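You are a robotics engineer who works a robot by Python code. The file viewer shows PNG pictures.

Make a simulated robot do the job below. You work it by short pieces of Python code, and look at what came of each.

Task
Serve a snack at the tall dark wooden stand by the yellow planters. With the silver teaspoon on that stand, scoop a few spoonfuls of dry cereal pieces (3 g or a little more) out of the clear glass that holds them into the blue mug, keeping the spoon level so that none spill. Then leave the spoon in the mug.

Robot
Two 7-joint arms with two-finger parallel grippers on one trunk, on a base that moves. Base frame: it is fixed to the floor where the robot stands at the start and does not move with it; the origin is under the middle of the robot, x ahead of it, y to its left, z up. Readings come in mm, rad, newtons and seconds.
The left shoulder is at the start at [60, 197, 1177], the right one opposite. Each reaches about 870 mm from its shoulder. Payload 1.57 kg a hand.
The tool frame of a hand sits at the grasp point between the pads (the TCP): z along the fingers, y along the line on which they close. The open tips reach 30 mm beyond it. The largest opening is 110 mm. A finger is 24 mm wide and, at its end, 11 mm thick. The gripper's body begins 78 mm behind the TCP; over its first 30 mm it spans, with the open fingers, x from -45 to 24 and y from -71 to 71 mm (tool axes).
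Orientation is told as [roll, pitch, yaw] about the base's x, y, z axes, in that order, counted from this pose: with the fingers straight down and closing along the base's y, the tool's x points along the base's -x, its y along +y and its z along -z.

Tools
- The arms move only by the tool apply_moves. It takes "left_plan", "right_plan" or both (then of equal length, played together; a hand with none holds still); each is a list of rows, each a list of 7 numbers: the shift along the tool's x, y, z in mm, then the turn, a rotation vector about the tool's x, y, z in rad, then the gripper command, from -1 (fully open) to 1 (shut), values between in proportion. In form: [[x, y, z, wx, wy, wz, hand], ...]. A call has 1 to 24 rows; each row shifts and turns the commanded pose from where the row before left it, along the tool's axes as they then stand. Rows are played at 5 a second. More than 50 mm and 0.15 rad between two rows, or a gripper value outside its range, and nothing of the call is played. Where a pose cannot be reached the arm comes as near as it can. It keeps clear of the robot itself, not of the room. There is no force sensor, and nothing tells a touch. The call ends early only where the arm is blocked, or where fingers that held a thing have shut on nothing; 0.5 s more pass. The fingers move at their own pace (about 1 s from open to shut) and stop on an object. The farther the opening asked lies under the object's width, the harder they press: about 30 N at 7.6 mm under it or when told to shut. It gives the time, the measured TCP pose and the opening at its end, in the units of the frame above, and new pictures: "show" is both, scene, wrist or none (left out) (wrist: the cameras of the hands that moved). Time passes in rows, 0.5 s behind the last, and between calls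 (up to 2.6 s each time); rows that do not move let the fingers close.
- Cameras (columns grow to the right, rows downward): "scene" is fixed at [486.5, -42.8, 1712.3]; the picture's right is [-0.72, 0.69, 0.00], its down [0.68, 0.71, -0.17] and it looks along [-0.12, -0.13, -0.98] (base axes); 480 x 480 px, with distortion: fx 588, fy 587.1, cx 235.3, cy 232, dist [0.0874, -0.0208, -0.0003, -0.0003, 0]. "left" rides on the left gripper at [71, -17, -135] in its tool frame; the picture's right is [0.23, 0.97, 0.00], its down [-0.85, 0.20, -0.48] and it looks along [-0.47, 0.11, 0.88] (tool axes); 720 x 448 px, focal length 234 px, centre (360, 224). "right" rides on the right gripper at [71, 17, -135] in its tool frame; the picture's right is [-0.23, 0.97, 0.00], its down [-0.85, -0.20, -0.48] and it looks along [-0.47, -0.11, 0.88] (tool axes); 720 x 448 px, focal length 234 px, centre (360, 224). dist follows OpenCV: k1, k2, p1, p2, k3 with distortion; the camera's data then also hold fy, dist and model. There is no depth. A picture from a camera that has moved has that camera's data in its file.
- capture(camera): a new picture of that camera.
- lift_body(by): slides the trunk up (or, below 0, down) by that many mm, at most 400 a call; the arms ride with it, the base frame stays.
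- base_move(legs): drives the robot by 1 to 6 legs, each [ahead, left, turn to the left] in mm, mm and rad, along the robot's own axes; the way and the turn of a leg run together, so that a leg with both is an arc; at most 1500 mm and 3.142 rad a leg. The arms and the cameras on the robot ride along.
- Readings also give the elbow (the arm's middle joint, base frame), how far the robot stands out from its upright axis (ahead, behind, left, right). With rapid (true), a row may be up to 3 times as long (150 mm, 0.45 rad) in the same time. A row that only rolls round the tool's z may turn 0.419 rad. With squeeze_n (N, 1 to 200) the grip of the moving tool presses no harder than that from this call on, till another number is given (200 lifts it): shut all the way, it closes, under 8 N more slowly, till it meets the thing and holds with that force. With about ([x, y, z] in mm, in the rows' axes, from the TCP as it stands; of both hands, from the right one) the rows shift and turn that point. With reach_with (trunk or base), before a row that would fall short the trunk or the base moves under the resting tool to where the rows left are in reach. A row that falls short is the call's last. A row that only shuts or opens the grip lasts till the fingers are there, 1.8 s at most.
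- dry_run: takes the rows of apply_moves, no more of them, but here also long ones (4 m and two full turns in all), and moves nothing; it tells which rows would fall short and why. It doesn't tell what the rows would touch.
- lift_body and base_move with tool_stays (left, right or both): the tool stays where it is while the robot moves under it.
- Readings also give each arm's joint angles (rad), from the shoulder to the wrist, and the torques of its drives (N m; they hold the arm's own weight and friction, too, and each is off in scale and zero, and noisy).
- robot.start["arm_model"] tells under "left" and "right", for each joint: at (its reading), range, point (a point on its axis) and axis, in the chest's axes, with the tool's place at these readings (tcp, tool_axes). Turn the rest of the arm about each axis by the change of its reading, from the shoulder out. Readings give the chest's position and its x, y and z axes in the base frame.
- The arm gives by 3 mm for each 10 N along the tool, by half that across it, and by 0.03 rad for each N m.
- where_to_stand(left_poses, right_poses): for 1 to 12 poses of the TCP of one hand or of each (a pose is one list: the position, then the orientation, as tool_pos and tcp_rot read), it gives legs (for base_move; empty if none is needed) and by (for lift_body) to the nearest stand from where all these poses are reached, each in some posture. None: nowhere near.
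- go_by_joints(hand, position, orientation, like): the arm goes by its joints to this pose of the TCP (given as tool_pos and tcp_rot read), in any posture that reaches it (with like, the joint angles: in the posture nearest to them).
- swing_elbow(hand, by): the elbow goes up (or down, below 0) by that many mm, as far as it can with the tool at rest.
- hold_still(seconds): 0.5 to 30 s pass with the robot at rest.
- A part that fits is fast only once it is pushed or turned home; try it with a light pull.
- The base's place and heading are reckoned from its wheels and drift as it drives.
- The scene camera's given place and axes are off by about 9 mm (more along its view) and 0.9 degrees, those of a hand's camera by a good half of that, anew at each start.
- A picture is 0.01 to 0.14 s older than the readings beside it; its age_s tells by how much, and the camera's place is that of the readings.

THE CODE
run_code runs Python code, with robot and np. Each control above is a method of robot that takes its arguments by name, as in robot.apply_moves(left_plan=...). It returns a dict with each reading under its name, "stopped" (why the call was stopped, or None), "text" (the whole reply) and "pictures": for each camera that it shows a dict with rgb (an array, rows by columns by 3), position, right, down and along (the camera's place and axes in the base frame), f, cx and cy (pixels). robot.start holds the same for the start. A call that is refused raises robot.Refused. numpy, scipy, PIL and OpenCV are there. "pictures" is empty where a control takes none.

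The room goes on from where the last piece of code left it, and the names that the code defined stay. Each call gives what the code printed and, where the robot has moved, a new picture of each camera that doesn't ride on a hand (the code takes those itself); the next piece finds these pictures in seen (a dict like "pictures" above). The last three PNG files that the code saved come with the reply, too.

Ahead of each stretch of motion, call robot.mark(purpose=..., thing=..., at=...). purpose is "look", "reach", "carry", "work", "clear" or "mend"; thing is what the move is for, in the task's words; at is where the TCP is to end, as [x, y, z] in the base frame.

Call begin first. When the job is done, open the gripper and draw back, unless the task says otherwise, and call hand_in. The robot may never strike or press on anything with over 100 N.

Request:
begin()

```text
The code runs in /workdir/runs/start0.
t: 0.0
left_tool_pos: [381.2, 11.0, 1071.2]
left_tcp_rot: [0.002, 0.002, 0.0]
left_opening: 110.1
left_joint angles: [-0.496, 0.211, 0.033, 2.0, -0.009, 0.93, 0.532]
left_joint torques: [-0.14, -7.95, 0.34, -5.86, 0.02, 0.07, 0.0]
left_elbow: [147.3, 150.5, 1472.4]
right_tool_pos: [353.2, -323.3, 1095.9]
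right_tcp_rot: [0.0, 0.001, 0.0]
right_opening: 110.0
right_joint angles: [0.208, 0.023, -0.197, 2.15, 0.005, 0.969, -0.408]
right_joint torques: [0.1, -7.29, 0.24, -6.18, -0.03, 0.02, 0.04]
right_elbow: [98.9, -211.6, 1485.3]
trunk travel left (down, up): [-672.0, 318.0]
robot x, y, heading: [-2.3, 0.5, 0.001]
stands out: [435.0, 290.0, 287.0, 394.0]
chest position: [2.0, -1.6, 1176.4]
chest axes: [[1.0, 0.0, -0.0015], [0.0, 1.0, 0.0009], [0.0015, -0.0009, 1.0]]
at 0 s; pictures: scene
```

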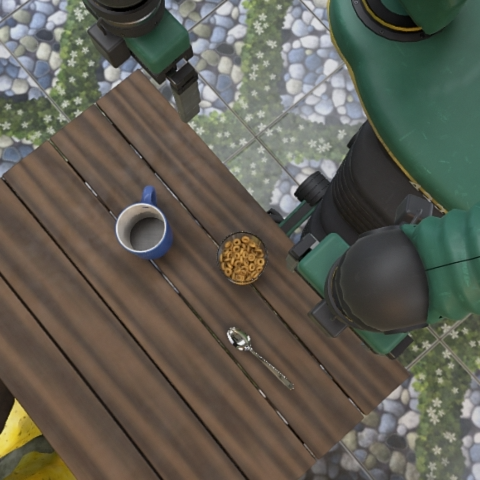

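```python
from PIL import Image
import json
print({k:v for k,v in robot.start.items() if k not in ('pictures','text')})
P={}
for c in ['scene','left','right']:
    r=robot.capture(camera=c)
    p=r['pictures'][c]; P[c]=p
    print(c,{k:v for k,v in p.items() if k!='rgb'})
    im=Image.fromarray(p['rgb'])
    im.resize((im.width*2,im.height*2),Image.LANCZOS).save(c+'.png')
print(r['text'])
```

```text
{'stopped': None, 't': 0.0, 'left_tool_pos': [381.2, 11.0, 1071.2], 'left_tcp_rot': [0.002, 0.002, 0.0], 'left_opening': 110.1, 'left_joint angles': [-0.496, 0.211, 0.033, 2.0, -0.009, 0.93, 0.532], 'left_joint torques': [-0.14, -7.95, 0.34, -5.86, 0.02, 0.07, 0.0], 'left_elbow': [147.3, 150.5, 1472.4], 'right_tool_pos': [353.2, -323.3, 1095.9], 'right_tcp_rot': [0.0, 0.001, 0.0], 'right_opening': 110.0, 'right_joint angles': [0.208, 0.023, -0.197, 2.15, 0.005, 0.969, -0.408], 'right_joint torques': [0.1, -7.29, 0.24, -6.18, -0.03, 0.02, 0.04], 'right_elbow': [98.9, -211.6, 1485.3], 'trunk travel left (down, up)': [-672.0, 318.0], 'robot x, y, heading': [-2.3, 0.5, 0.001], 'stands out': [435.0, 290.0, 287.0, 394.0], 'chest position': [2.0, -1.6, 1176.4], 'chest axes': [[1.0, 0.0, -0.0015], [0.0, 1.0, 0.0009], [0.0015, -0.0009, 1.0]], 'arm_model': {'left': {'at': [-0.49532, 0.21153, 0.03299, 2.00032, -0.0089, 0.92939, 0.53302], 'range': [[-2.25147, 2.25147], [-0.31416, 2.70526], [-2.56563, 2.56563], [0.03491, 2.56563], [-2.86234, 2.86234], [-2.00713, 2.00713], [-3.00197, 3.00197]], 'point': [[58.4, 198.2, -99.1], [58.3, 198.3, 0.9], [75.3, 189.1, 92.0], [145.2, 150.1, 297.3], [232.0, 99.2, 266.7], [377.4, 13.4, 141.2], [377.6, 13.4, 71.2]], 'axis': [[-0.0015, 0.0009, 1.0], [0.4753, 0.8798, -0.0001], [-0.1833, 0.0989, -0.9781], [0.5035, 0.864, -0.007], [-0.6913, 0.4077, 0.5966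], [0.5081, 0.8613, 0.0001], [-0.0019, 0.001, 1.0]], 'slides': [False, False, False, False, False, False, False], 'tcp': [377.9, 13.2, -101.8], 'tool_axes': [[-1.0, 0.0, -0.0019], [0.0, 1.0, -0.001], [0.0019, -0.001, -1.0]]}, 'right': {'at': [0.20717, 0.02321, -0.19775, 2.14937, 0.00524, 0.96918, -0.40788], 'range': [[-2.25147, 2.25147], [-0.31416, 2.70526], [-2.56563, 2.56563], [0.03491, 2.56563], [-2.86234, 2.86234], [-2.00713, 2.00713], [-3.00197, 3.00197]], 'point': [[58.4, -196.2, -98.8], [58.3, -196.1, 1.2], [60.2, -196.4, 94.4], [97.4, -211.2, 311.0], [190.9, -251.5, 284.5], [350.3, -320.4, 165.8], [350.5, -320.5, 95.8]], 'axis': [[0.0015, -0.0009, -1.0], [0.2057, 0.9786, -0.0006], [0.0212, -0.0038, 0.9998], [0.394, 0.9191, -0.0048], [0.7577, -0.3278, -0.5643], [0.3967, 0.9179, -0.0005], [0.0018, -0.0013, -1.0]], 'slides': [False, False, False, False, False, False, False], 'tcp': [350.8, -320.7, -77.2], 'tool_axes': [[-1.0, 0.0001, -0.0018], [0.0001, 1.0, -0.0013], [0.0018, -0.0013, -1.0]]}}}
scene {'position': array([ 486.5,  -42.8, 1712.3]), 'right': array([-0.7227,  0.6912,  0.    ]), 'down': array([ 0.6806,  0.7116, -0.1743]), 'along': array([-0.1205, -0.126 , -0.9847]), 'f': 588.0, 'cx': 235.3, 'cy': 232.0, 'fy': 587.1, 'dist': array([ 0.0874, -0.0208, -0.0003, -0.0003,  0.    ]), 'model': 'radial', 'age_s': 0.085}
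left {'position': array([ 308.8,   -6. , 1206.4]), 'right': array([-0.2288,  0.9734,  0.0029]), 'down': array([0.8566, 0.2   , 0.4757]), 'along': array([ 0.4624,  0.1114, -0.8796]), 'f': 234.3, 'cx': 360.0, 'cy': 224.0, 'age_s': 0.024}
right {'position': array([ 280.9, -305.8, 1229.3]), 'right': array([ 2.270e-01,  9.739e-01, -1.000e-04]), 'down': array([ 0.8561, -0.1995,  0.4768]), 'along': array([ 0.4644, -0.1083, -0.879 ]), 'f': 234.3, 'cx': 360.0, 'cy': 224.0, 'age_s': 0.034}
taken
at 0 s; pictures: scene.png, left.png, right.png
```

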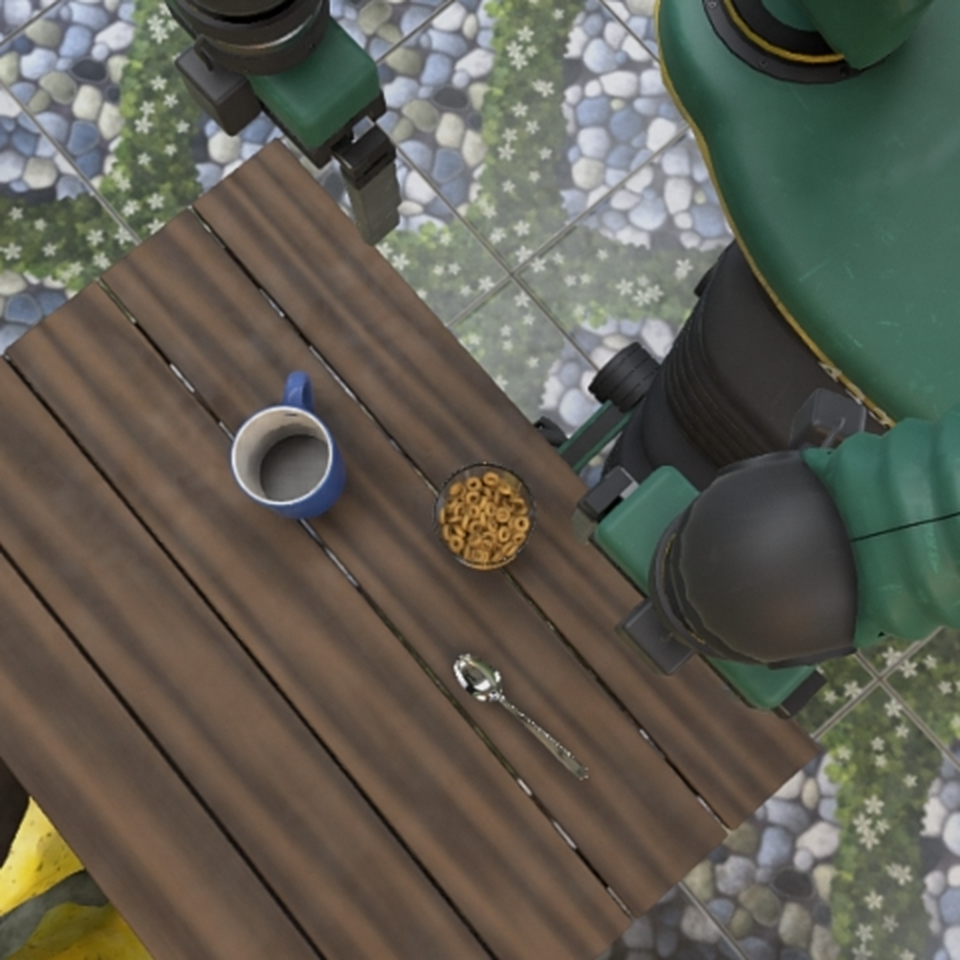

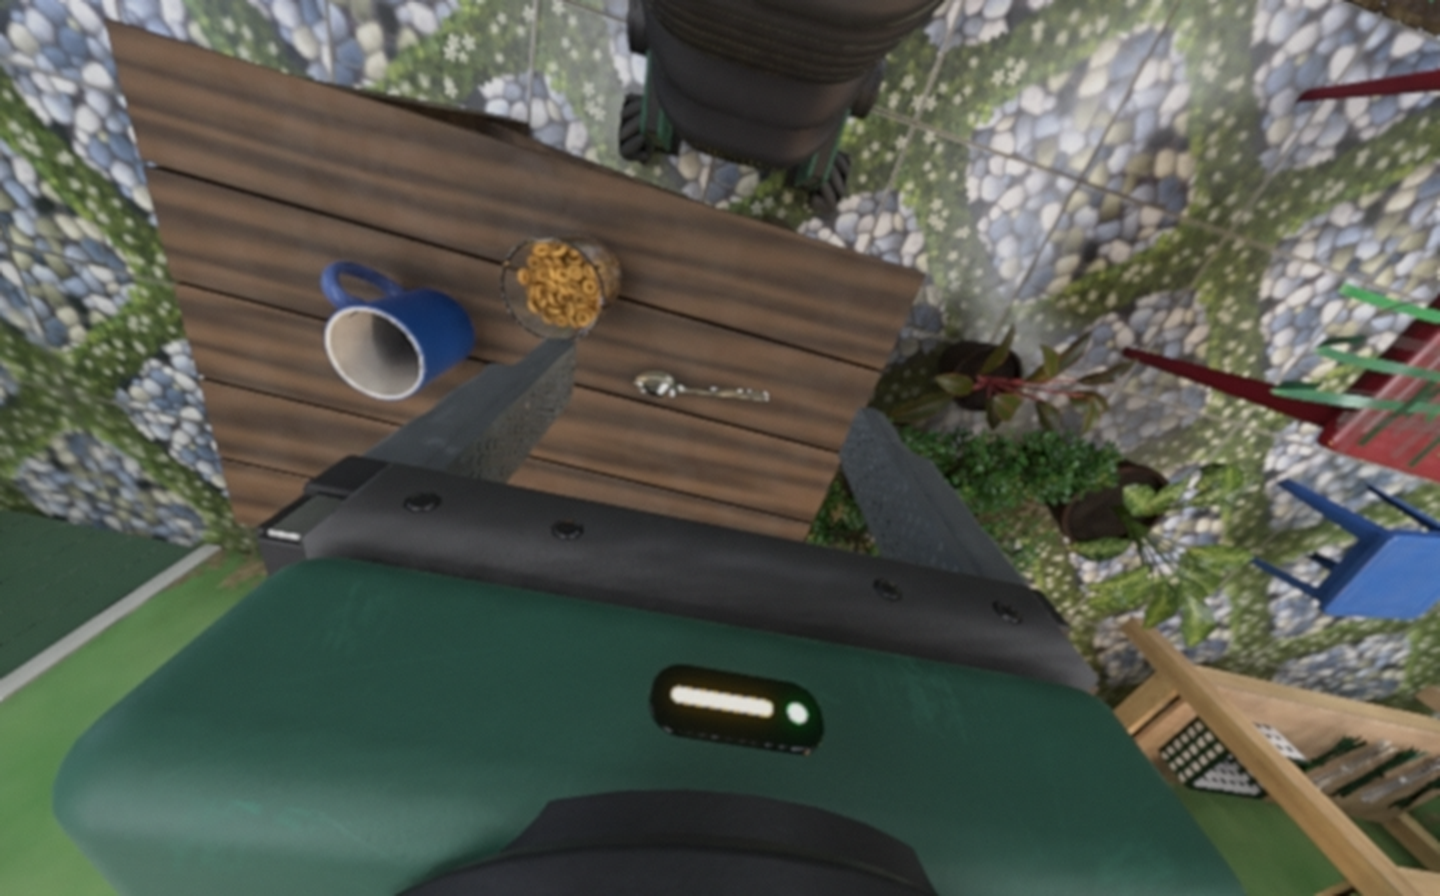

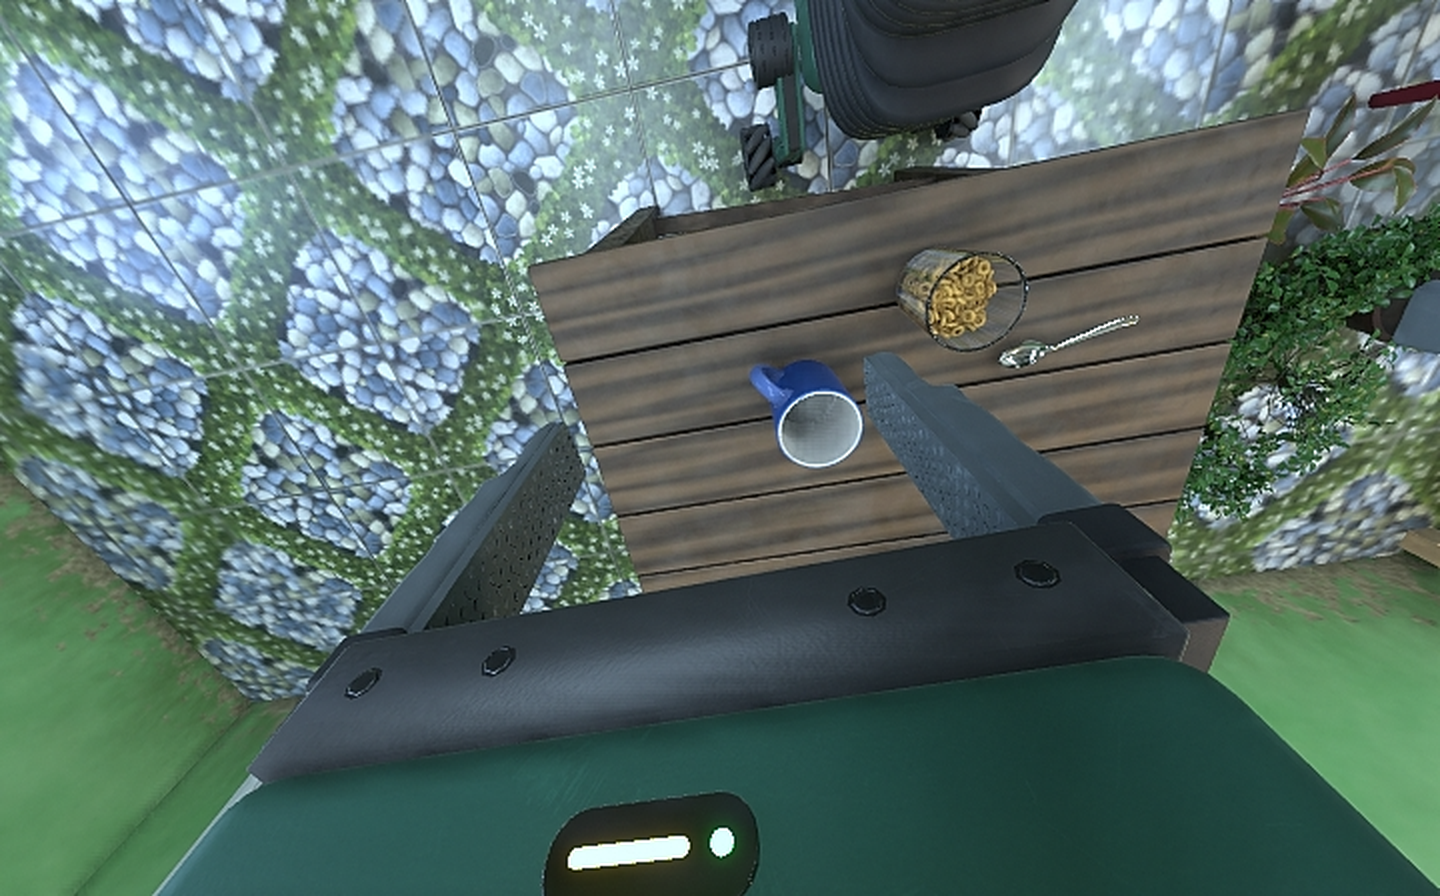

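```python
import cv2
from scipy.spatial.transform import Rotation as Rot
from scipy.optimize import least_squares
from PIL import ImageDraw
def ray(p,u,v):
    if 'dist' in p:
        K=np.array([[p['f'],0,p['cx']],[0,p['fy'],p['cy']],[0,0,1]])
        x,y=cv2.undistortPoints(np.array([[[u,v]]],float),K,np.array(p['dist']))[0,0]
    else:
        x=(u-p['cx'])/p['f']; y=(v-p['cy'])/p['f']
    d=np.array(p['along'])+x*np.array(p['right'])+y*np.array(p['down'])
    return np.array(p['position'],float),d/np.linalg.norm(d)
def proj(p,X):
    X=np.atleast_2d(np.array(X,float))-np.array(p['position'])
    c=np.stack([X@p['right'],X@p['down'],X@p['along']],1)
    x=c[:,0]/c[:,2];y=c[:,1]/c[:,2]
    if 'dist' in p:
        k1,k2,p1,p2,k3=p['dist'];r2=x*x+y*y;g=1+k1*r2+k2*r2**2+k3*r2**3
        x,y=x*g+2*p1*x*y+p2*(r2+2*x*x),y*g+p1*(r2+2*y*y)+2*p2*x*y
    return np.stack([p['cx']+p['f']*x,p['cy']+p.get('fy',p['f'])*y],1)
def onz(p,u,v,z):
    o,d=ray(p,u,v);return o+d*(z-o[2])/d[2]
def tri(obs):
    A=np.zeros((3,3));b=np.zeros(3);L=[]
    for p,u,v in obs:
        o,d=ray(p,u,v);M=np.eye(3)-np.outer(d,d);A+=M;b+=M@o;L.append((o,M))
    X=np.linalg.solve(A,b)
    return X,[round(float(np.linalg.norm(M@(X-o))),1) for o,M in L]
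def crop(p,box,s,name=None,grid=10,pts=None,lines=None):
    im=Image.fromarray(p['rgb']).crop(box).resize(((box[2]-box[0])*s,(box[3]-box[1])*s),Image.BICUBIC)
    d=ImageDraw.Draw(im)
    if grid:
        for u in range((box[0]//grid+1)*grid,box[2],grid):
            x=(u+.5-box[0])*s; d.line([x,0,x,8],fill='yellow'); d.text((x-8,9),str(u),fill='yellow')
        for v in range((box[1]//grid+1)*grid,box[3],grid):
            y=(v+.5-box[1])*s; d.line([0,y,8,y],fill='yellow'); d.text((10,y-5),str(v),fill='yellow')
        for u in range((box[0]//grid+1)*grid,box[2],grid):
            for v in range((box[1]//grid+1)*grid,box[3],grid):
                x=(u+.5-box[0])*s;y=(v+.5-box[1])*s;d.point([x,y],fill='cyan');d.point([x+1,y],fill='cyan')
    if pts is not None:
        for u,v in pts:
            x=(u+.5-box[0])*s;y=(v+.5-box[1])*s;d.ellipse([x-1.5,y-1.5,x+1.5,y+1.5],fill='red')
    if name: im.save(name)
    return im
crop(P['scene'],(100,170,320,400),5,'a.png')
crop(P['left'],(150,105,400,215),6,'b.png')
crop(P['right'],(365,110,585,245),6,'c.png')
```

```text
at 0 s; pictures: a.png, b.png, c.png
```

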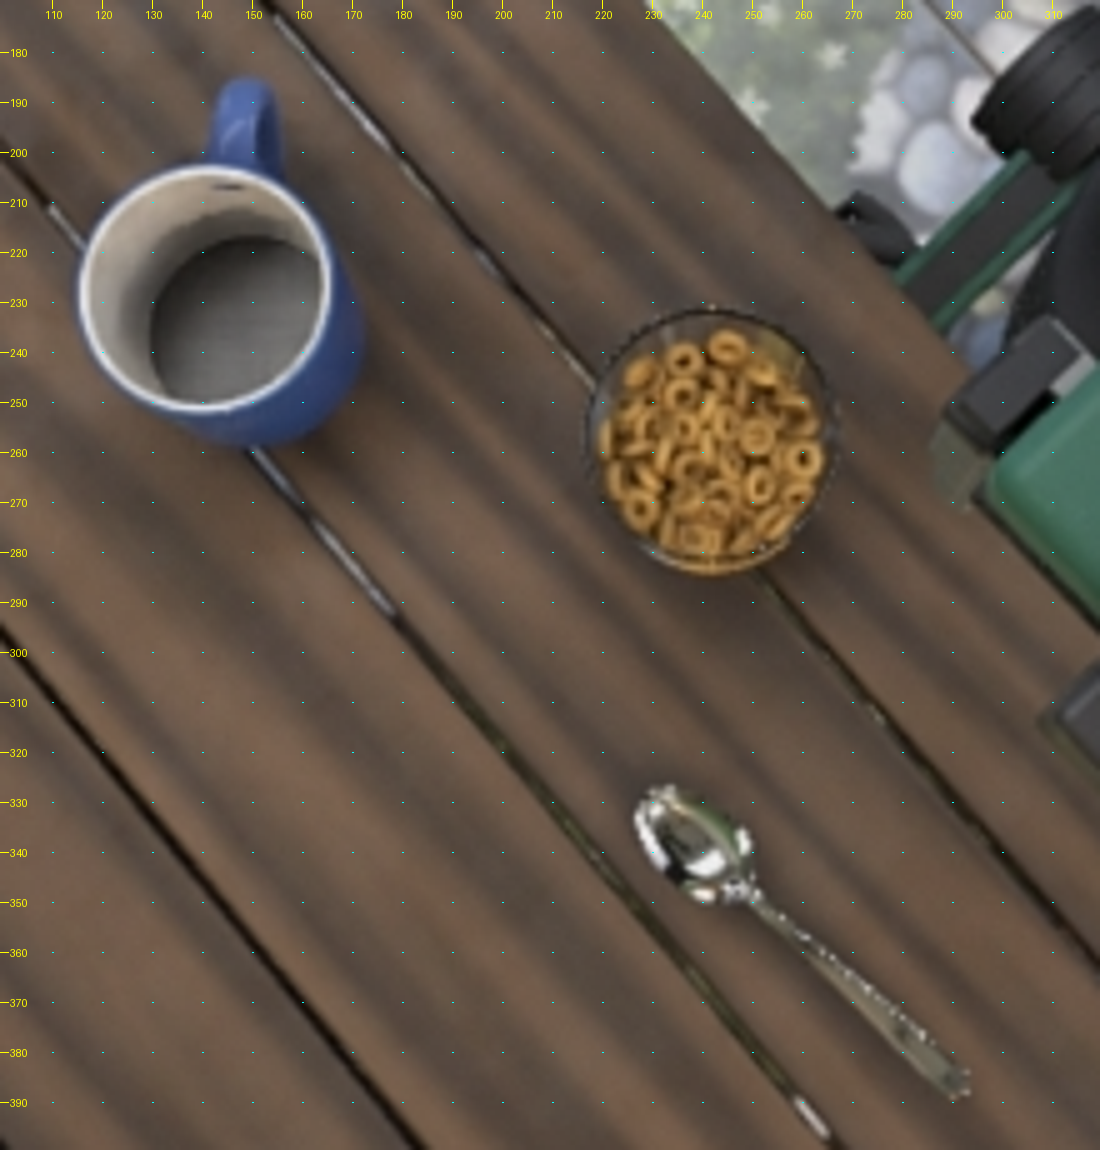

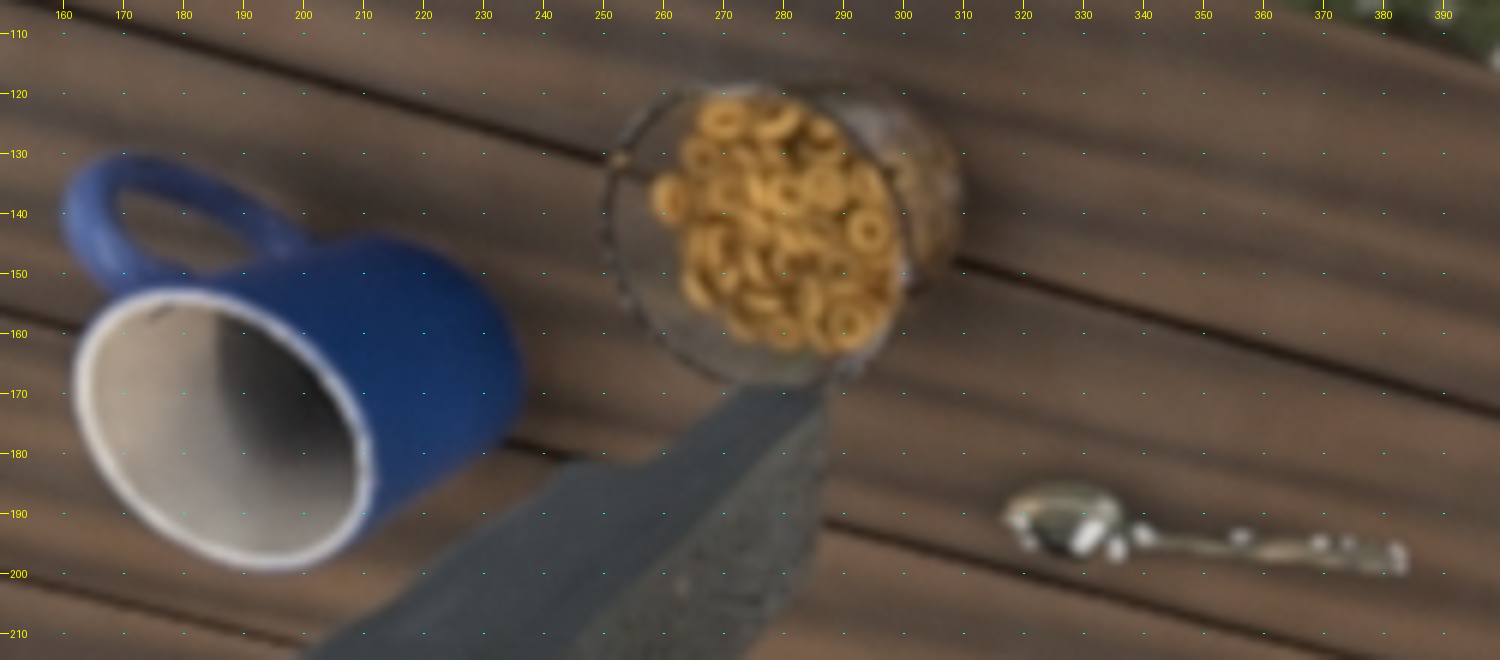

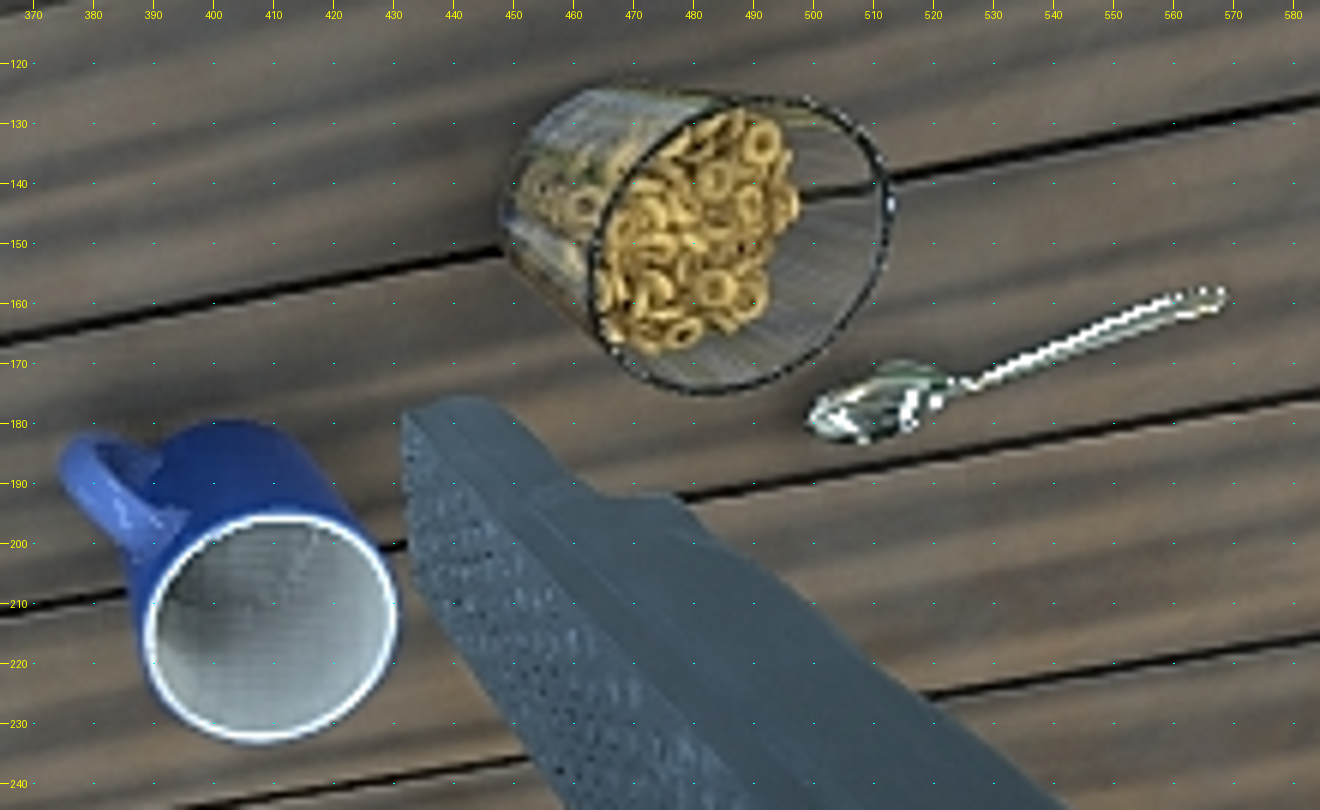

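```python
def tiles(p,cs,name,h=12,s=12,cols=5):
    ims=[crop(p,(int(u)-h,int(v)-h,int(u)+h,int(v)+h),s,grid=4) for u,v in cs]
    W=2*h*s;rows=(len(ims)+cols-1)//cols
    o=Image.new('RGB',(W*cols,W*rows))
    for i,im in enumerate(ims): o.paste(im,((i%cols)*W,(i//cols)*W))
    o.save(name)
tiles(P['scene'],[(139,69),(96,104),(50,140),(4,177),(411,374),(365,415),(316,457)],'a.png',cols=4)
tiles(P['left'],[(53,12),(74,82),(89,142),(101,189),(462,136),(441,184),(421,226)],'b.png',cols=4)
tiles(P['right'],[(264,133),(281,181),(295,223),(308,258),(653,55),(634,118),(616,170)],'c.png',cols=4)
```

```text
at 0 s; pictures: a.png, b.png, c.png
```

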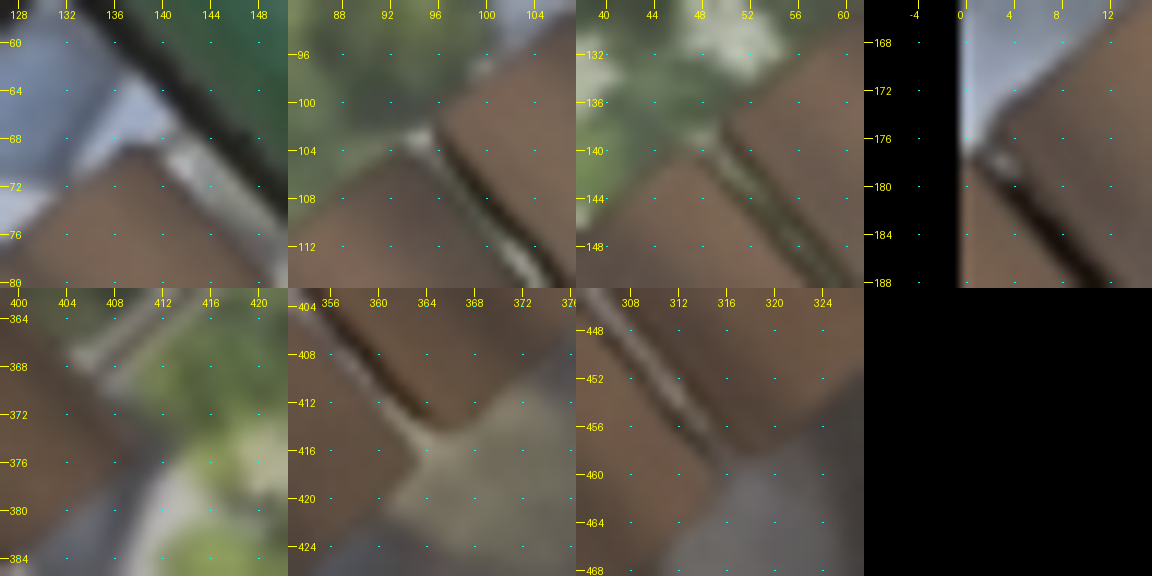

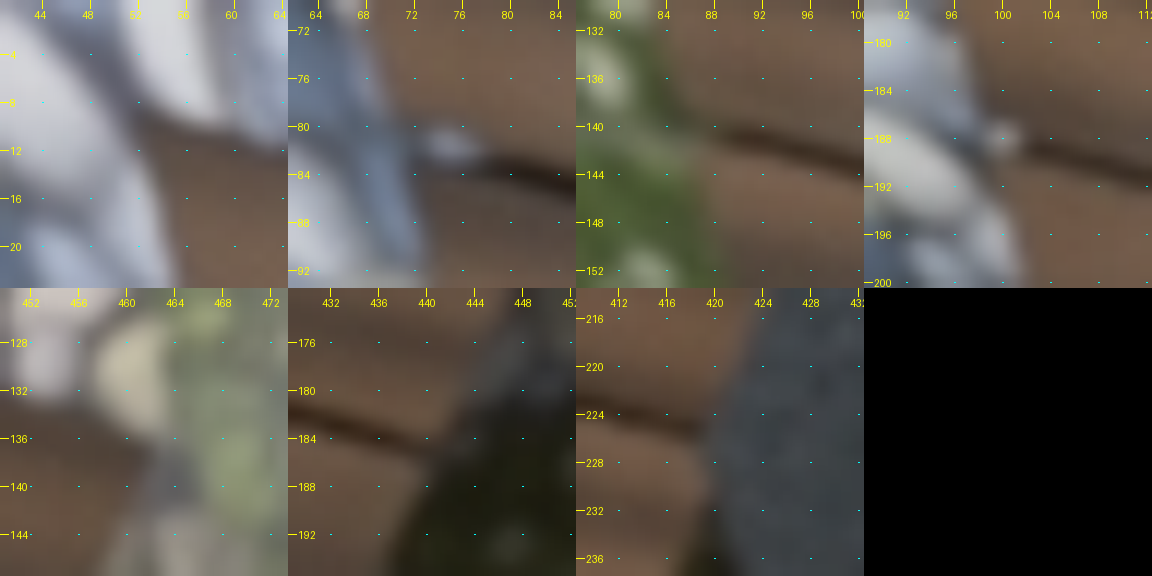

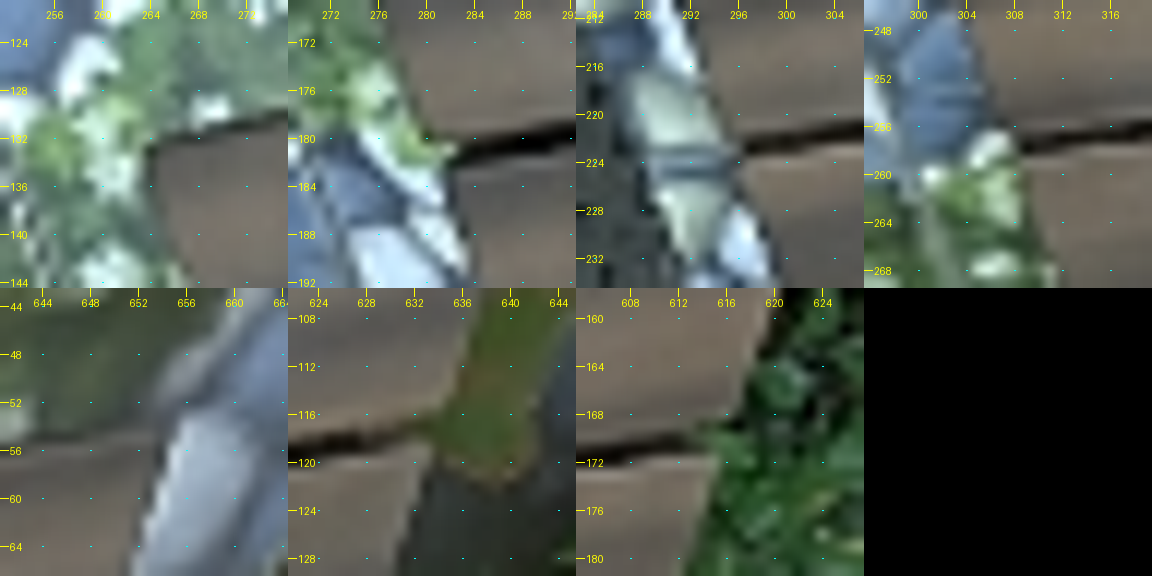

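```python
F={'c0':[(138.3,68.0),(52.2,8.6),(263,132.8)],
'g1':[(94.8,103.3),(71.6,81),(281,181.6)],
'g2':[(48.6,139.3),(87,140.5),(295.3,223.4)],
'g3':[(1.3,177),(99.3,188),(307.3,258.2)],
'c1':[(410.5,374.7),(462.3,136.3),(654.5,54.2)],
'h1':[(365,415.6),(441,185.6),(634,117.6)],
'h2':[(316,459.3),None,(615.7,170.2)]}
G={'tip':[(229.3,328.3),(316.6,189.7),(498.7,180.3)],
'end':[(292.2,387.5),(384.2,197.7),(569,159)]}
cams=[P['scene'],P['left'],P['right']]
for k,v in {**F,**G}.items():
    print(k,tri([(c,*uv) for c,uv in zip(cams,v) if uv]), tri([(c,*uv) for c,uv in list(zip(cams,v))[1:]])[0] if v[1] else '')
def c2(box,s,pts): return [(box[0]+x/s-.5,box[1]+y/s-.5) for x,y in pts]
mug=[c2((100,170),5,[(83,290),(207,170),(327,285),(205,408),(118,205),(293,205),(293,370),(118,375)]),
 c2((150,105),6,[(80,385),(175,294),(367,460),(270,563),(110,315),(290,340),(340,532),(140,505)]),
 c2((365,110),6,[(150,635),(285,517),(395,615),(255,738),(190,555),(365,550),(360,695),(180,710)])]
gl=[c2((100,170),5,[(587,435),(712,311),(836,435),(712,561),(622,349),(800,347),(802,523),(622,523)]),
 c2((150,105),6,[(606,225),(735,88),(906,260),(690,360),(640,125),(850,140),(860,365),(627,300)]),
 c2((365,110),6,[(592,285),(770,100),(889,205),(705,391),(650,155),(850,125),(840,320),(620,355)])]
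def adj(p,x):
    q=dict(p);R=Rot.from_rotvec(x[3:6]).as_matrix()
    q['position']=np.array(p['position'])+x[:3]
    for k in('right','down','along'): q[k]=R@np.array(p[k])
    return q
def circ_res(c,pts,cir):
    out=[]
    for u,v in pts:
        X=onz(c,u,v,cir[2]); dist=np.linalg.norm(X-c['position'])
        out.append((np.linalg.norm(X[:2]-cir[:2])-cir[3])/dist*c['f'])
    return out
Fk=list(F);Gk=list(G)
def res(x):
    cs=[adj(c,x[6*i:6*i+6]) for i,c in enumerate(cams)]
    r=[]
    for i,s in enumerate([(6,0.01),(3,0.0055),(3,0.0055)]):
        r+=list(x[6*i:6*i+3]/s[0])+list(x[6*i+3:6*i+6]/s[1])
    z=x[18];k=19
    for n in Fk:
        X=[x[k],x[k+1],z];k+=2
        for c,uv in zip(cs,F[n]):
            if uv: r+=list((proj(c,X)[0]-uv)/0.6)
    for n in Gk:
        X=x[k:k+3];k+=3
        for c,uv in zip(cs,G[n]): r+=list((proj(c,X)[0]-uv)/0.8)
    for obs in(mug,gl):
        cir=x[k:k+4];k+=4
        for c,pts in zip(cs,obs): r+=list(np.array(circ_res(c,pts,cir))/0.5)
    return np.array(r)
x0=[0]*18+[850]
for n in Fk: x0+=list(onz(cams[0],*F[n][0],850)[:2])
for n in Gk: x0+=list(onz(cams[0],*G[n][0],850))
x0+=[470,-240,950,35,400,-120,930,35]
s=least_squares(res,np.array(x0,float),x_scale='jac')
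np.set_printoptions(precision=3,suppress=True,linewidth=150)
x=s.x;print(s.cost,x[:18].reshape(3,6),x[18],x[19:33].reshape(-1,2),x[33:39],x[39:43],x[43:47],sep='\n')
cov=np.linalg.inv(s.jac.T@s.jac);print(np.sqrt(np.diag(cov))[[18,33,34,35,36,37,38,39,40,41,42,43,44,45,46]])
C0=[adj(c,x[6*i:6*i+6]) for i,c in enumerate(cams)];X0=x.copy()
```

```text
c0 (array([ 294.54203337, -505.09589914,  724.35413635]), [9.6, 6.7, 7.2]) [ 299.35971971 -519.83165673  704.14364425]
g1 (array([ 395.06646317, -504.72357338,  730.90215949]), [9.5, 7.5, 9.0]) [ 405.28477487 -522.84924659  705.34767732]
g2 (array([ 496.26052938, -506.71856011,  736.541455  ]), [9.6, 9.4, 11.0]) [ 514.71936732 -529.19740274  705.011396  ]
g3 (array([ 595.77532472, -509.51885896,  739.58849005]), [8.6, 10.1, 12.9]) [ 621.75502176 -534.23972011  706.37275916]
c1 (array([328.57610313, 191.60666507, 748.12059033]), [1.9, 2.9, 3.6]) [329.84738507 197.01502714 741.04836813]
h1 (array([425.8305007 , 185.92109686, 752.0424462 ]), [3.1, 5.3, 4.7]) [431.08917563 197.73778961 736.90860103]
h2 (array([525.9806758 , 173.93281748, 756.37171825]), [1.9, 1.9]) 
tip (array([489.20361841, -56.95679418, 757.77591214]), [4.6, 4.7, 6.1]) [496.27874331 -53.9756327  746.24976381]
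end (array([478.16038411,  80.04796944, 753.20686635]), [4.3, 6.7, 5.2]) [484.66398997  88.82796628 739.19438892]
24.409739895383478
[[-6.73   2.111  3.237 -0.004 -0.009  0.007]
 [ 0.129 -0.498  5.44  -0.016  0.002 -0.007]
 [ 1.554 -0.03  -6.25   0.006  0.007  0.003]]
749.9390230934324
[[ 295.9   -494.638]
 [ 393.058 -498.057]
 [ 492.885 -502.937]
 [ 591.942 -507.246]
 [ 327.724  187.19 ]
 [ 424.858  183.217]
 [ 524.972  176.732]]
[487.523 -60.612 760.895 477.054  76.13  754.106]
[ 480.521 -258.813  845.458   36.515]
[ 399.986 -122.728  840.043   37.64 ]
[6.033 3.278 2.782 6.216 3.313 3.568 6.325 2.939 2.666 4.709 0.394 2.573 2.351 4.703 0.397]
at 0 s; pictures: none, as the robot has not moved
```

```python
crop(P['right'],(255,50,515,145),5,'a.png')
crop(P['left'],(170,20,440,115),5,'b.png')
im=Image.new('RGB',(1400,700))
im.paste(crop(P['right'],(200,195,300,295),7),(0,0));im.paste(crop(P['right'],(420,165,520,265),7),(700,0));im.save('c.png')
R0=np.diag([-1.,1,-1])
def rpy2R(r): return Rot.from_euler('xyz',r).as_matrix()@R0
def R2rpy(R): return Rot.from_matrix(R@R0.T).as_euler('xyz')
def toolR(psi,lean):
    # psi: azimuth the spoon points to (deg); lean: fingers lean toward psi from straight down (deg)
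    a=np.radians(psi);l=np.radians(lean);h=np.array([np.cos(a),np.sin(a),0]);up=np.array([0,0,1.])
    z=np.sin(l)*h-np.cos(l)*up;x=np.cos(l)*h+np.sin(l)*up
    return np.stack([x,np.cross(z,x),z],1)
poses=[[478,70,778,*R2rpy(toolR(-85.6,38))],[395,-80,920,*R2rpy(toolR(-85.6,-25))],[392,-20,870,*R2rpy(toolR(-85.6,38))],[472,-150,885,*R2rpy(toolR(-85.6,38))],[478,-235,925,*R2rpy(toolR(-85.6,-32))]]
poses=[[float(v) for v in p] for p in poses]
print(np.array(poses));print(robot.where_to_stand(left_poses=poses)['text'])
```

```text
[[ 478.      70.     778.       0.       0.663    1.648]
 [ 395.     -80.     920.       0.      -0.436    1.648]
 [ 392.     -20.     870.       0.       0.663    1.648]
 [ 472.    -150.     885.       0.       0.663    1.648]
 [ 478.    -235.     925.       0.      -0.559    1.648]]
legs: [[0.0, -225.0, 0.0], [0.0, 0.0, -0.262]]
by: 0.0
at 0 s; pictures: scene, a.png, b.png, c.png
```

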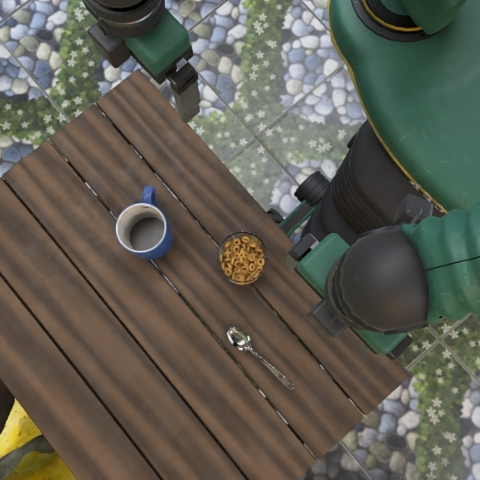

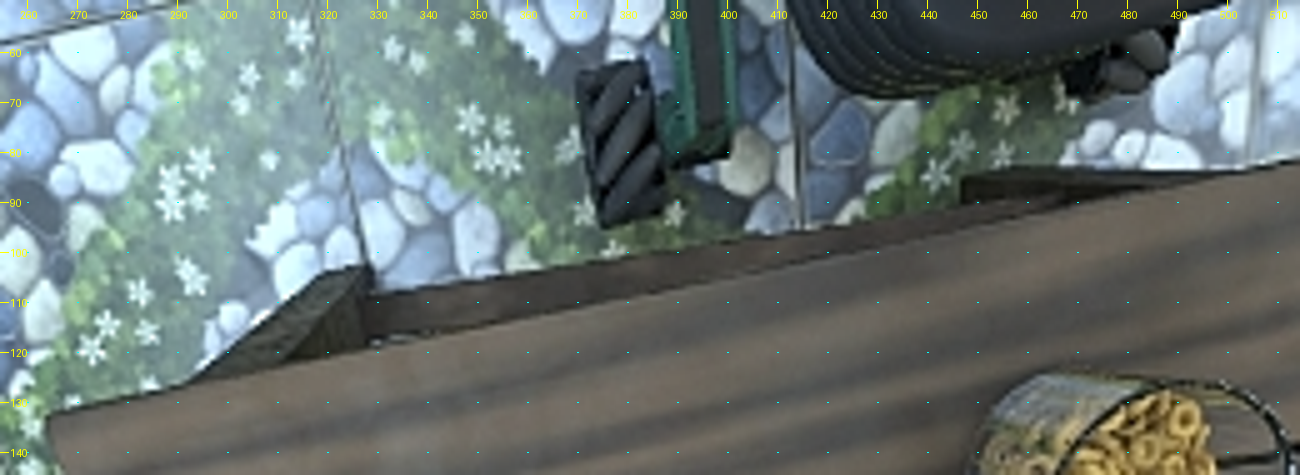

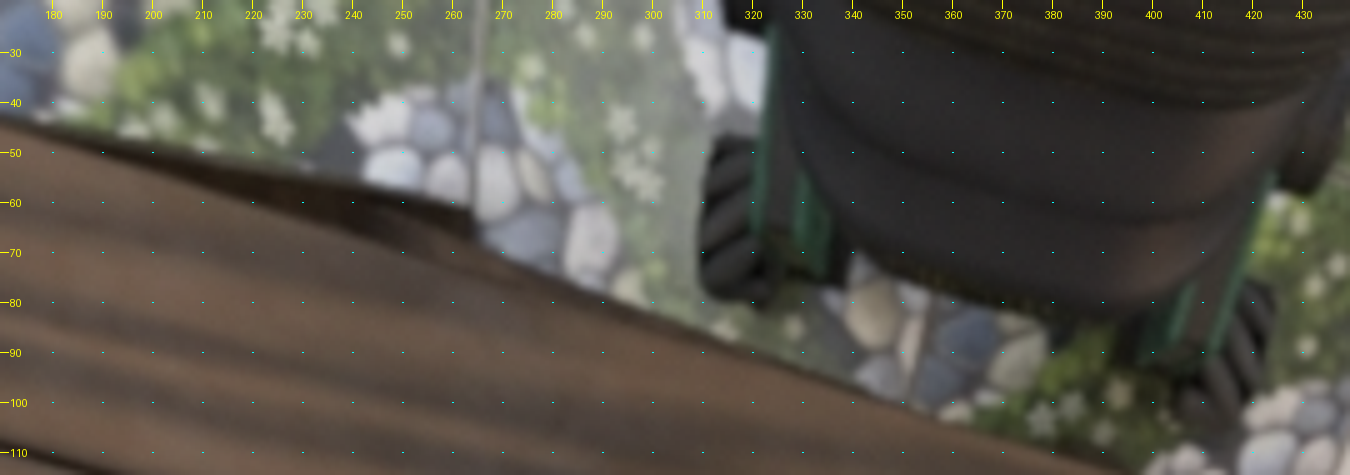

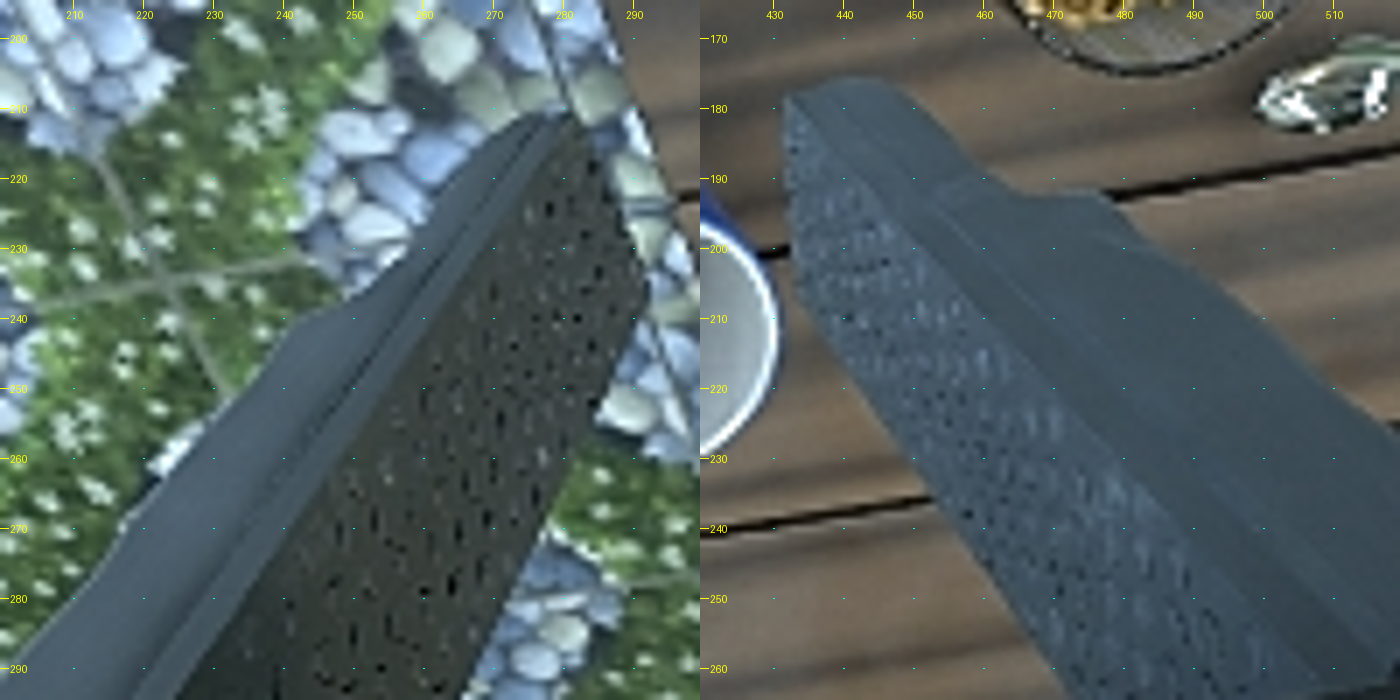

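```python
print('leg',tri([(C0[2],328,102.3),(C0[1],264,61.3)]),onz(C0[2],328,102.3,0),onz(C0[2],447,85,0))
print('bar',onz(C0[2],380,100.5,150),'wheel',onz(C0[2],376,95,75),onz(C0[2],386,92,75),onz(C0[1],318,80,75))
st=robot.start
for h,pts in (('right',[(281,210.5,-55),(292.3,236.5,-55),(431.2,178.5,55),(433,207.5,55)]),('left',[(287,170,-55),(286,199,-55),(431,203.5,55),(419.5,227,55)])):
    R=rpy2R(st[h+'_tcp_rot']);t=np.array(st[h+'_tool_pos'])
    print(h,R.T@(P[h]['position']-t))
    for u,v,y in pts:
        o,d=ray(P[h],u,v);o=R.T@(o-t);d=R.T@d
        print(o+d*(y-o[1])/d[1], o+d*(30-o[2])/d[2])
    print(proj(P[h],[t+R@np.array([sx*12,sy*55,30]) for sy in(-1,1) for sx in (1,-1)]))
im=Image.new('RGB',(1400,700))
im.paste(crop(P['left'],(200,150,300,250),7),(0,0));im.paste(crop(P['left'],(400,185,500,285),7),(700,0));im.save('c.png')
AM=st['arm_model']['left']
def fk(q,m=AM):
    R=np.eye(3);t=np.zeros(3);pts=[]
    for i in range(7):
        p=np.array(m['point'][i]);a=np.array(m['axis'][i]);a=a/np.linalg.norm(a)
        pts.append(R@p+t)
        Ri=Rot.from_rotvec(a*(q[i]-m['at'][i])).as_matrix()
        t=R@(p-Ri@p)+t;R=R@Ri
    return R@np.array(m['tcp'])+t,R@np.array(m['tool_axes']).T,pts
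def ik(pos,R,chest,q0):
    lo,hi=np.array(AM['range']).T
    def f(q):
        p,Rq,_=fk(q);return np.r_[(p+chest-pos),200*Rot.from_matrix(Rq@R.T).as_rotvec(),1.0*(q-q0)]
    s=least_squares(f,np.clip(q0,lo+.01,hi-.01),bounds=(lo,hi));return s.x,np.linalg.norm(s.fun[:6])
for dy in (0,-150,-200):
  for dz in (0,-100):
    print(dy,dz);q=np.array(AM['at'])
    for p in poses:
        ch=np.array([2,-1.6+dy,1176.4+dz]);q,e=ik(np.array(p[:3]),rpy2R(p[3:]),ch,q);print(q,round(e,1),(fk(q)[2][3]+ch).round(),(fk(q)[2][5]+ch).round())
```

```text
leg (array([ 263.558, -444.954,   25.587]), [1.5, 1.5]) [ 261.632 -447.808    0.   ] [315.429  93.648   0.   ]
bar [ 305.246 -223.269  150.   ] wheel [ 282.435 -230.369   75.   ] [ 280.999 -186.557   75.   ] [ 282.462 -205.212   75.   ]
right [  72.433   17.5   -133.328]
[ 14.553 -55.     21.177] [ 11.248 -59.14   30.   ]
[ -8.214 -55.     21.16 ] [-12.828 -59.148  30.   ]
[11.461 55.    27.551] [10.533 55.571 30.   ]
[-12.853  55.     30.189] [-12.755  54.957  30.   ]
[[285.699 208.539]
 [296.747 234.684]
 [430.227 176.751]
 [432.982 206.625]]
left [  72.67   -16.73  -135.089]
[ 18.724 -55.     22.646] [ 16.209 -56.784  30.   ]
[ -5.032 -55.     27.246] [ -6.35  -55.649  30.   ]
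[13.371 55.    35.507] [15.285 52.684 30.   ]
[-10.555  55.     39.075] [-6.219 51.263 30.   ]
[[289.02  176.149]
 [286.268 205.807]
 [432.259 207.93 ]
 [421.38  233.887]]
0 0
[0.323 1.223 0.315 1.727 0.907 0.464 0.58 ] 0.0 [ 351.  283. 1252.] [467. 219. 970.]
[-1.192  1.009 -0.556  1.444  0.206  1.132  2.315] 0.0 [ 181.  -55. 1318.] [ 403. -182. 1140.]
[-0.889  1.039 -0.732  2.189  1.893  1.207  0.372] 0.0 [ 256.   -6. 1313.] [ 381.  129. 1062.]
[-0.985  1.103 -0.703  1.723  1.807  1.045  0.865] 0.0 [ 239.  -32. 1294.] [ 461.   -1. 1077.]
[-1.036  1.589 -1.316  0.228  0.985  1.724  2.414] 53.7 [ 248.  -53. 1163.] [ 435. -301. 1149.]
0 -100
[0.18  0.896 0.149 1.889 1.033 0.649 0.631] 0.0 [ 321.  239. 1244.] [467. 219. 970.]
[-1.204  0.814 -0.577  1.429  0.111  1.317  2.317] 0.0 [ 166.  -26. 1269.] [ 403. -182. 1140.]
[-0.833  0.617 -0.703  2.264  1.546  0.996  0.581] 0.0 [ 213.   63. 1315.] [ 381.  129. 1062.]
[-0.939  0.798 -0.639  1.776  1.496  0.957  1.051] 0.0 [ 220.   14. 1274.] [ 461.   -1. 1077.]
[-1.035  1.421 -1.173  0.228  0.791  1.847  2.374] 55.7 [ 246.  -52. 1111.] [ 431. -301. 1143.]
-150 0
[0.49  1.231 0.113 1.575 0.776 0.764 0.525] 0.0 [ 331.  187. 1248.] [467. 219. 970.]
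[-1.226  0.909 -0.81   1.92   0.359  0.828  1.924] 0.0 [ 172. -189. 1349.] [ 403. -182. 1140.]
[-0.332  0.977 -0.63   2.177  1.547  1.172  0.11 ] 0.0 [ 325.  -23. 1328.] [ 381.  129. 1062.]
[-0.557  0.959 -0.53   1.912  1.59   1.035  0.535] 0.0 [ 300.  -82. 1331.] [ 461.   -1. 1077.]
[-1.167  1.515 -1.249  0.849  0.809  1.618  2.04 ] 0.0 [ 213. -226. 1184.] [ 488. -363. 1131.]
-150 -100
[0.412 0.944 0.013 1.739 0.824 0.896 0.573] 0.0 [ 310.  156. 1231.] [467. 219. 970.]
[-0.901  0.498 -0.382  1.906 -0.202  1.037  2.313] 0.0 [ 180.  -84. 1335.] [ 403. -182. 1140.]
[ 0.012  0.513 -0.266  2.251  1.091  0.914  0.47 ] 0.0 [ 242.   59. 1331.] [ 381.  129. 1062.]
[-0.248  0.6   -0.157  1.965  1.145  0.827  0.854] 0.0 [ 259.    2. 1314.] [ 461.   -1. 1077.]
[-1.076  1.189 -0.845  0.842  0.317  1.661  2.145] 0.0 [ 225. -202. 1172.] [ 488. -363. 1131.]
-200 0
[0.553 1.262 0.07  1.469 0.712 0.868 0.532] 0.0 [ 322.  156. 1238.] [467. 219. 970.]
[-1.191  0.901 -0.871  2.026  0.412  0.741  1.771] 0.0 [ 181. -232. 1353.] [ 403. -182. 1140.]
[-0.144  0.969 -0.59   2.118  1.409  1.154  0.086] 0.0 [ 333.  -23. 1329.] [ 381.  129. 1062.]
[-0.391  0.936 -0.476  1.924  1.487  1.03   0.47 ] 0.0 [ 315.  -91. 1337.] [ 461.   -1. 1077.]
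[-1.229  1.449 -1.212  1.136  0.754  1.463  1.904] 0.0 [ 195. -284. 1203.] [ 488. -363. 1131.]
-200 -100
[ 0.489  0.984 -0.016  1.636  0.754  0.986  0.571] 0.0 [ 305.  128. 1220.] [467. 219. 970.]
[-0.705  0.419 -0.262  2.013 -0.325  0.977  2.317] 0.0 [ 186.  -98. 1347.] [ 403. -182. 1140.]
[ 0.368  0.525 -0.028  2.19   0.875  0.887  0.528] 0.0 [ 234.   65. 1328.] [ 381.  129. 1062.]
[0.077 0.59  0.085 1.977 0.952 0.784 0.875] 0.0 [ 262.   10. 1316.] [ 461.   -1. 1077.]
[-1.014  0.994 -0.612  1.131  0.061  1.473  2.185] 0.0 [ 223. -227. 1223.] [ 488. -363. 1131.]
at 0 s; pictures: c.png
```

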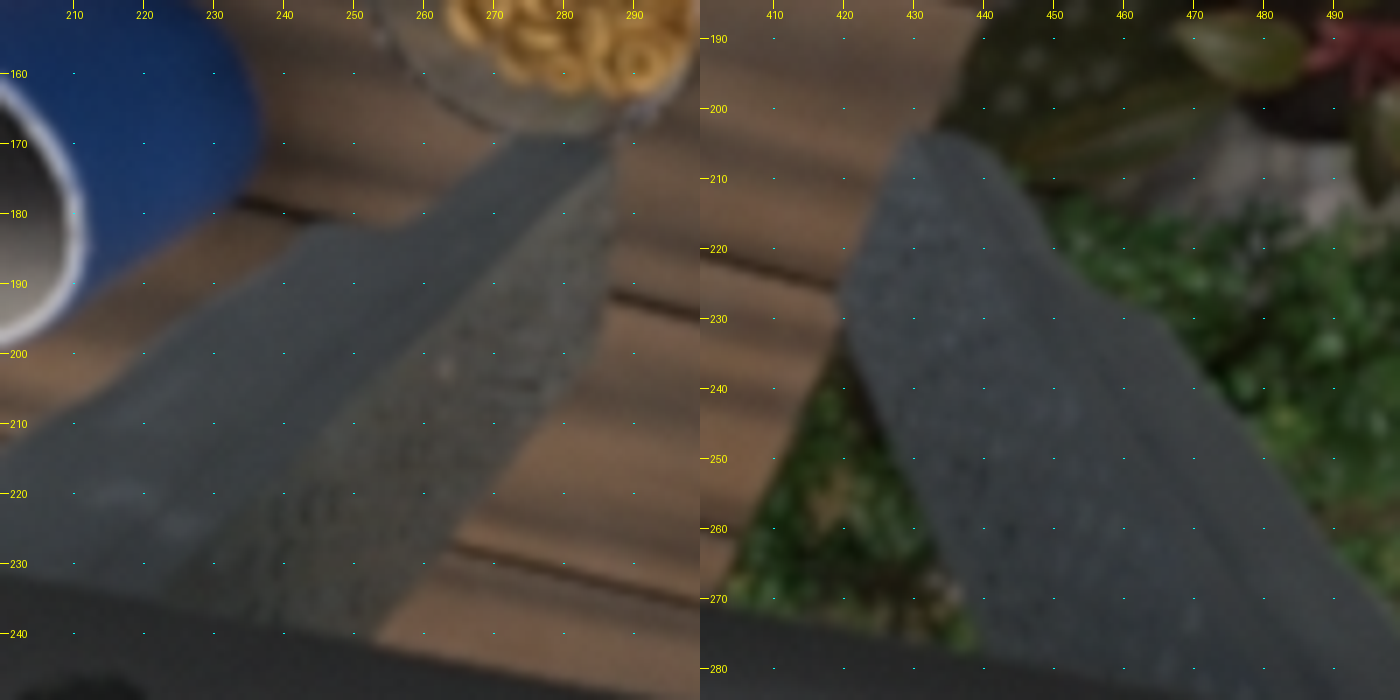

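```python
V=[]  # views: dict(cam, pic, tag, tcp, R)
def snap(tag,r,cams_=('scene','left','right'),save=True):
    out={}
    for c in cams_:
        p=r['pictures'][c] if c in r.get('pictures',{}) else robot.capture(camera=c)['pictures'][c]
        out[c]=p
        d=dict(cam=c,p=p,tag=tag)
        if c!='scene': d['t']=np.array(r[c+'_tool_pos']);d['R']=rpy2R(r[c+'_tcp_rot'])
        V.append(d)
        if save:
            im=Image.fromarray(p['rgb']);im.resize((im.width*2,im.height*2),Image.LANCZOS).save(c+'.png')
    return out
snap('s0',dict(st,pictures=P),save=False)
robot.mark(purpose='reach',thing='silver teaspoon',at=[361,-129,1071])
r=robot.base_move(legs=[[-20,-140,0]])
print(r['text'])
P1=snap('s1',dict(r,pictures={}))
```

```text
t: 2.0
left_tool_pos: [362.3, -129.4, 1071.1]
left_tcp_rot: [0.004, 0.001, -0.003]
left_opening: 110.1
left_joint angles: [-0.496, 0.215, 0.033, 1.998, -0.01, 0.93, 0.534]
left_joint torques: [0.64, -8.67, -0.17, -5.38, 0.05, -0.01, -0.04]
left_elbow: [127.0, 9.8, 1473.1]
right_tool_pos: [333.6, -464.8, 1096.1]
right_tcp_rot: [0.003, 0.001, -0.004]
right_opening: 110.0
right_joint angles: [0.208, 0.024, -0.199, 2.147, 0.007, 0.972, -0.41]
right_joint torques: [-0.4, -7.63, 0.63, -5.84, -0.11, 0.07, 0.07]
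right_elbow: [80.1, -351.3, 1487.1]
trunk travel left (down, up): [-672.0, 318.0]
robot x, y, heading: [-18.8, -136.5, -0.005]
stands out: [436.0, 310.0, 302.0, 396.0]
chest position: [-17.2, -142.1, 1175.6]
chest axes: [[1.0, -0.0036, -0.0016], [0.0036, 1.0, 0.0021], [0.0016, -0.0021, 1.0]]
at 2 s; pictures: scene, scene.png, left.png, right.png
```

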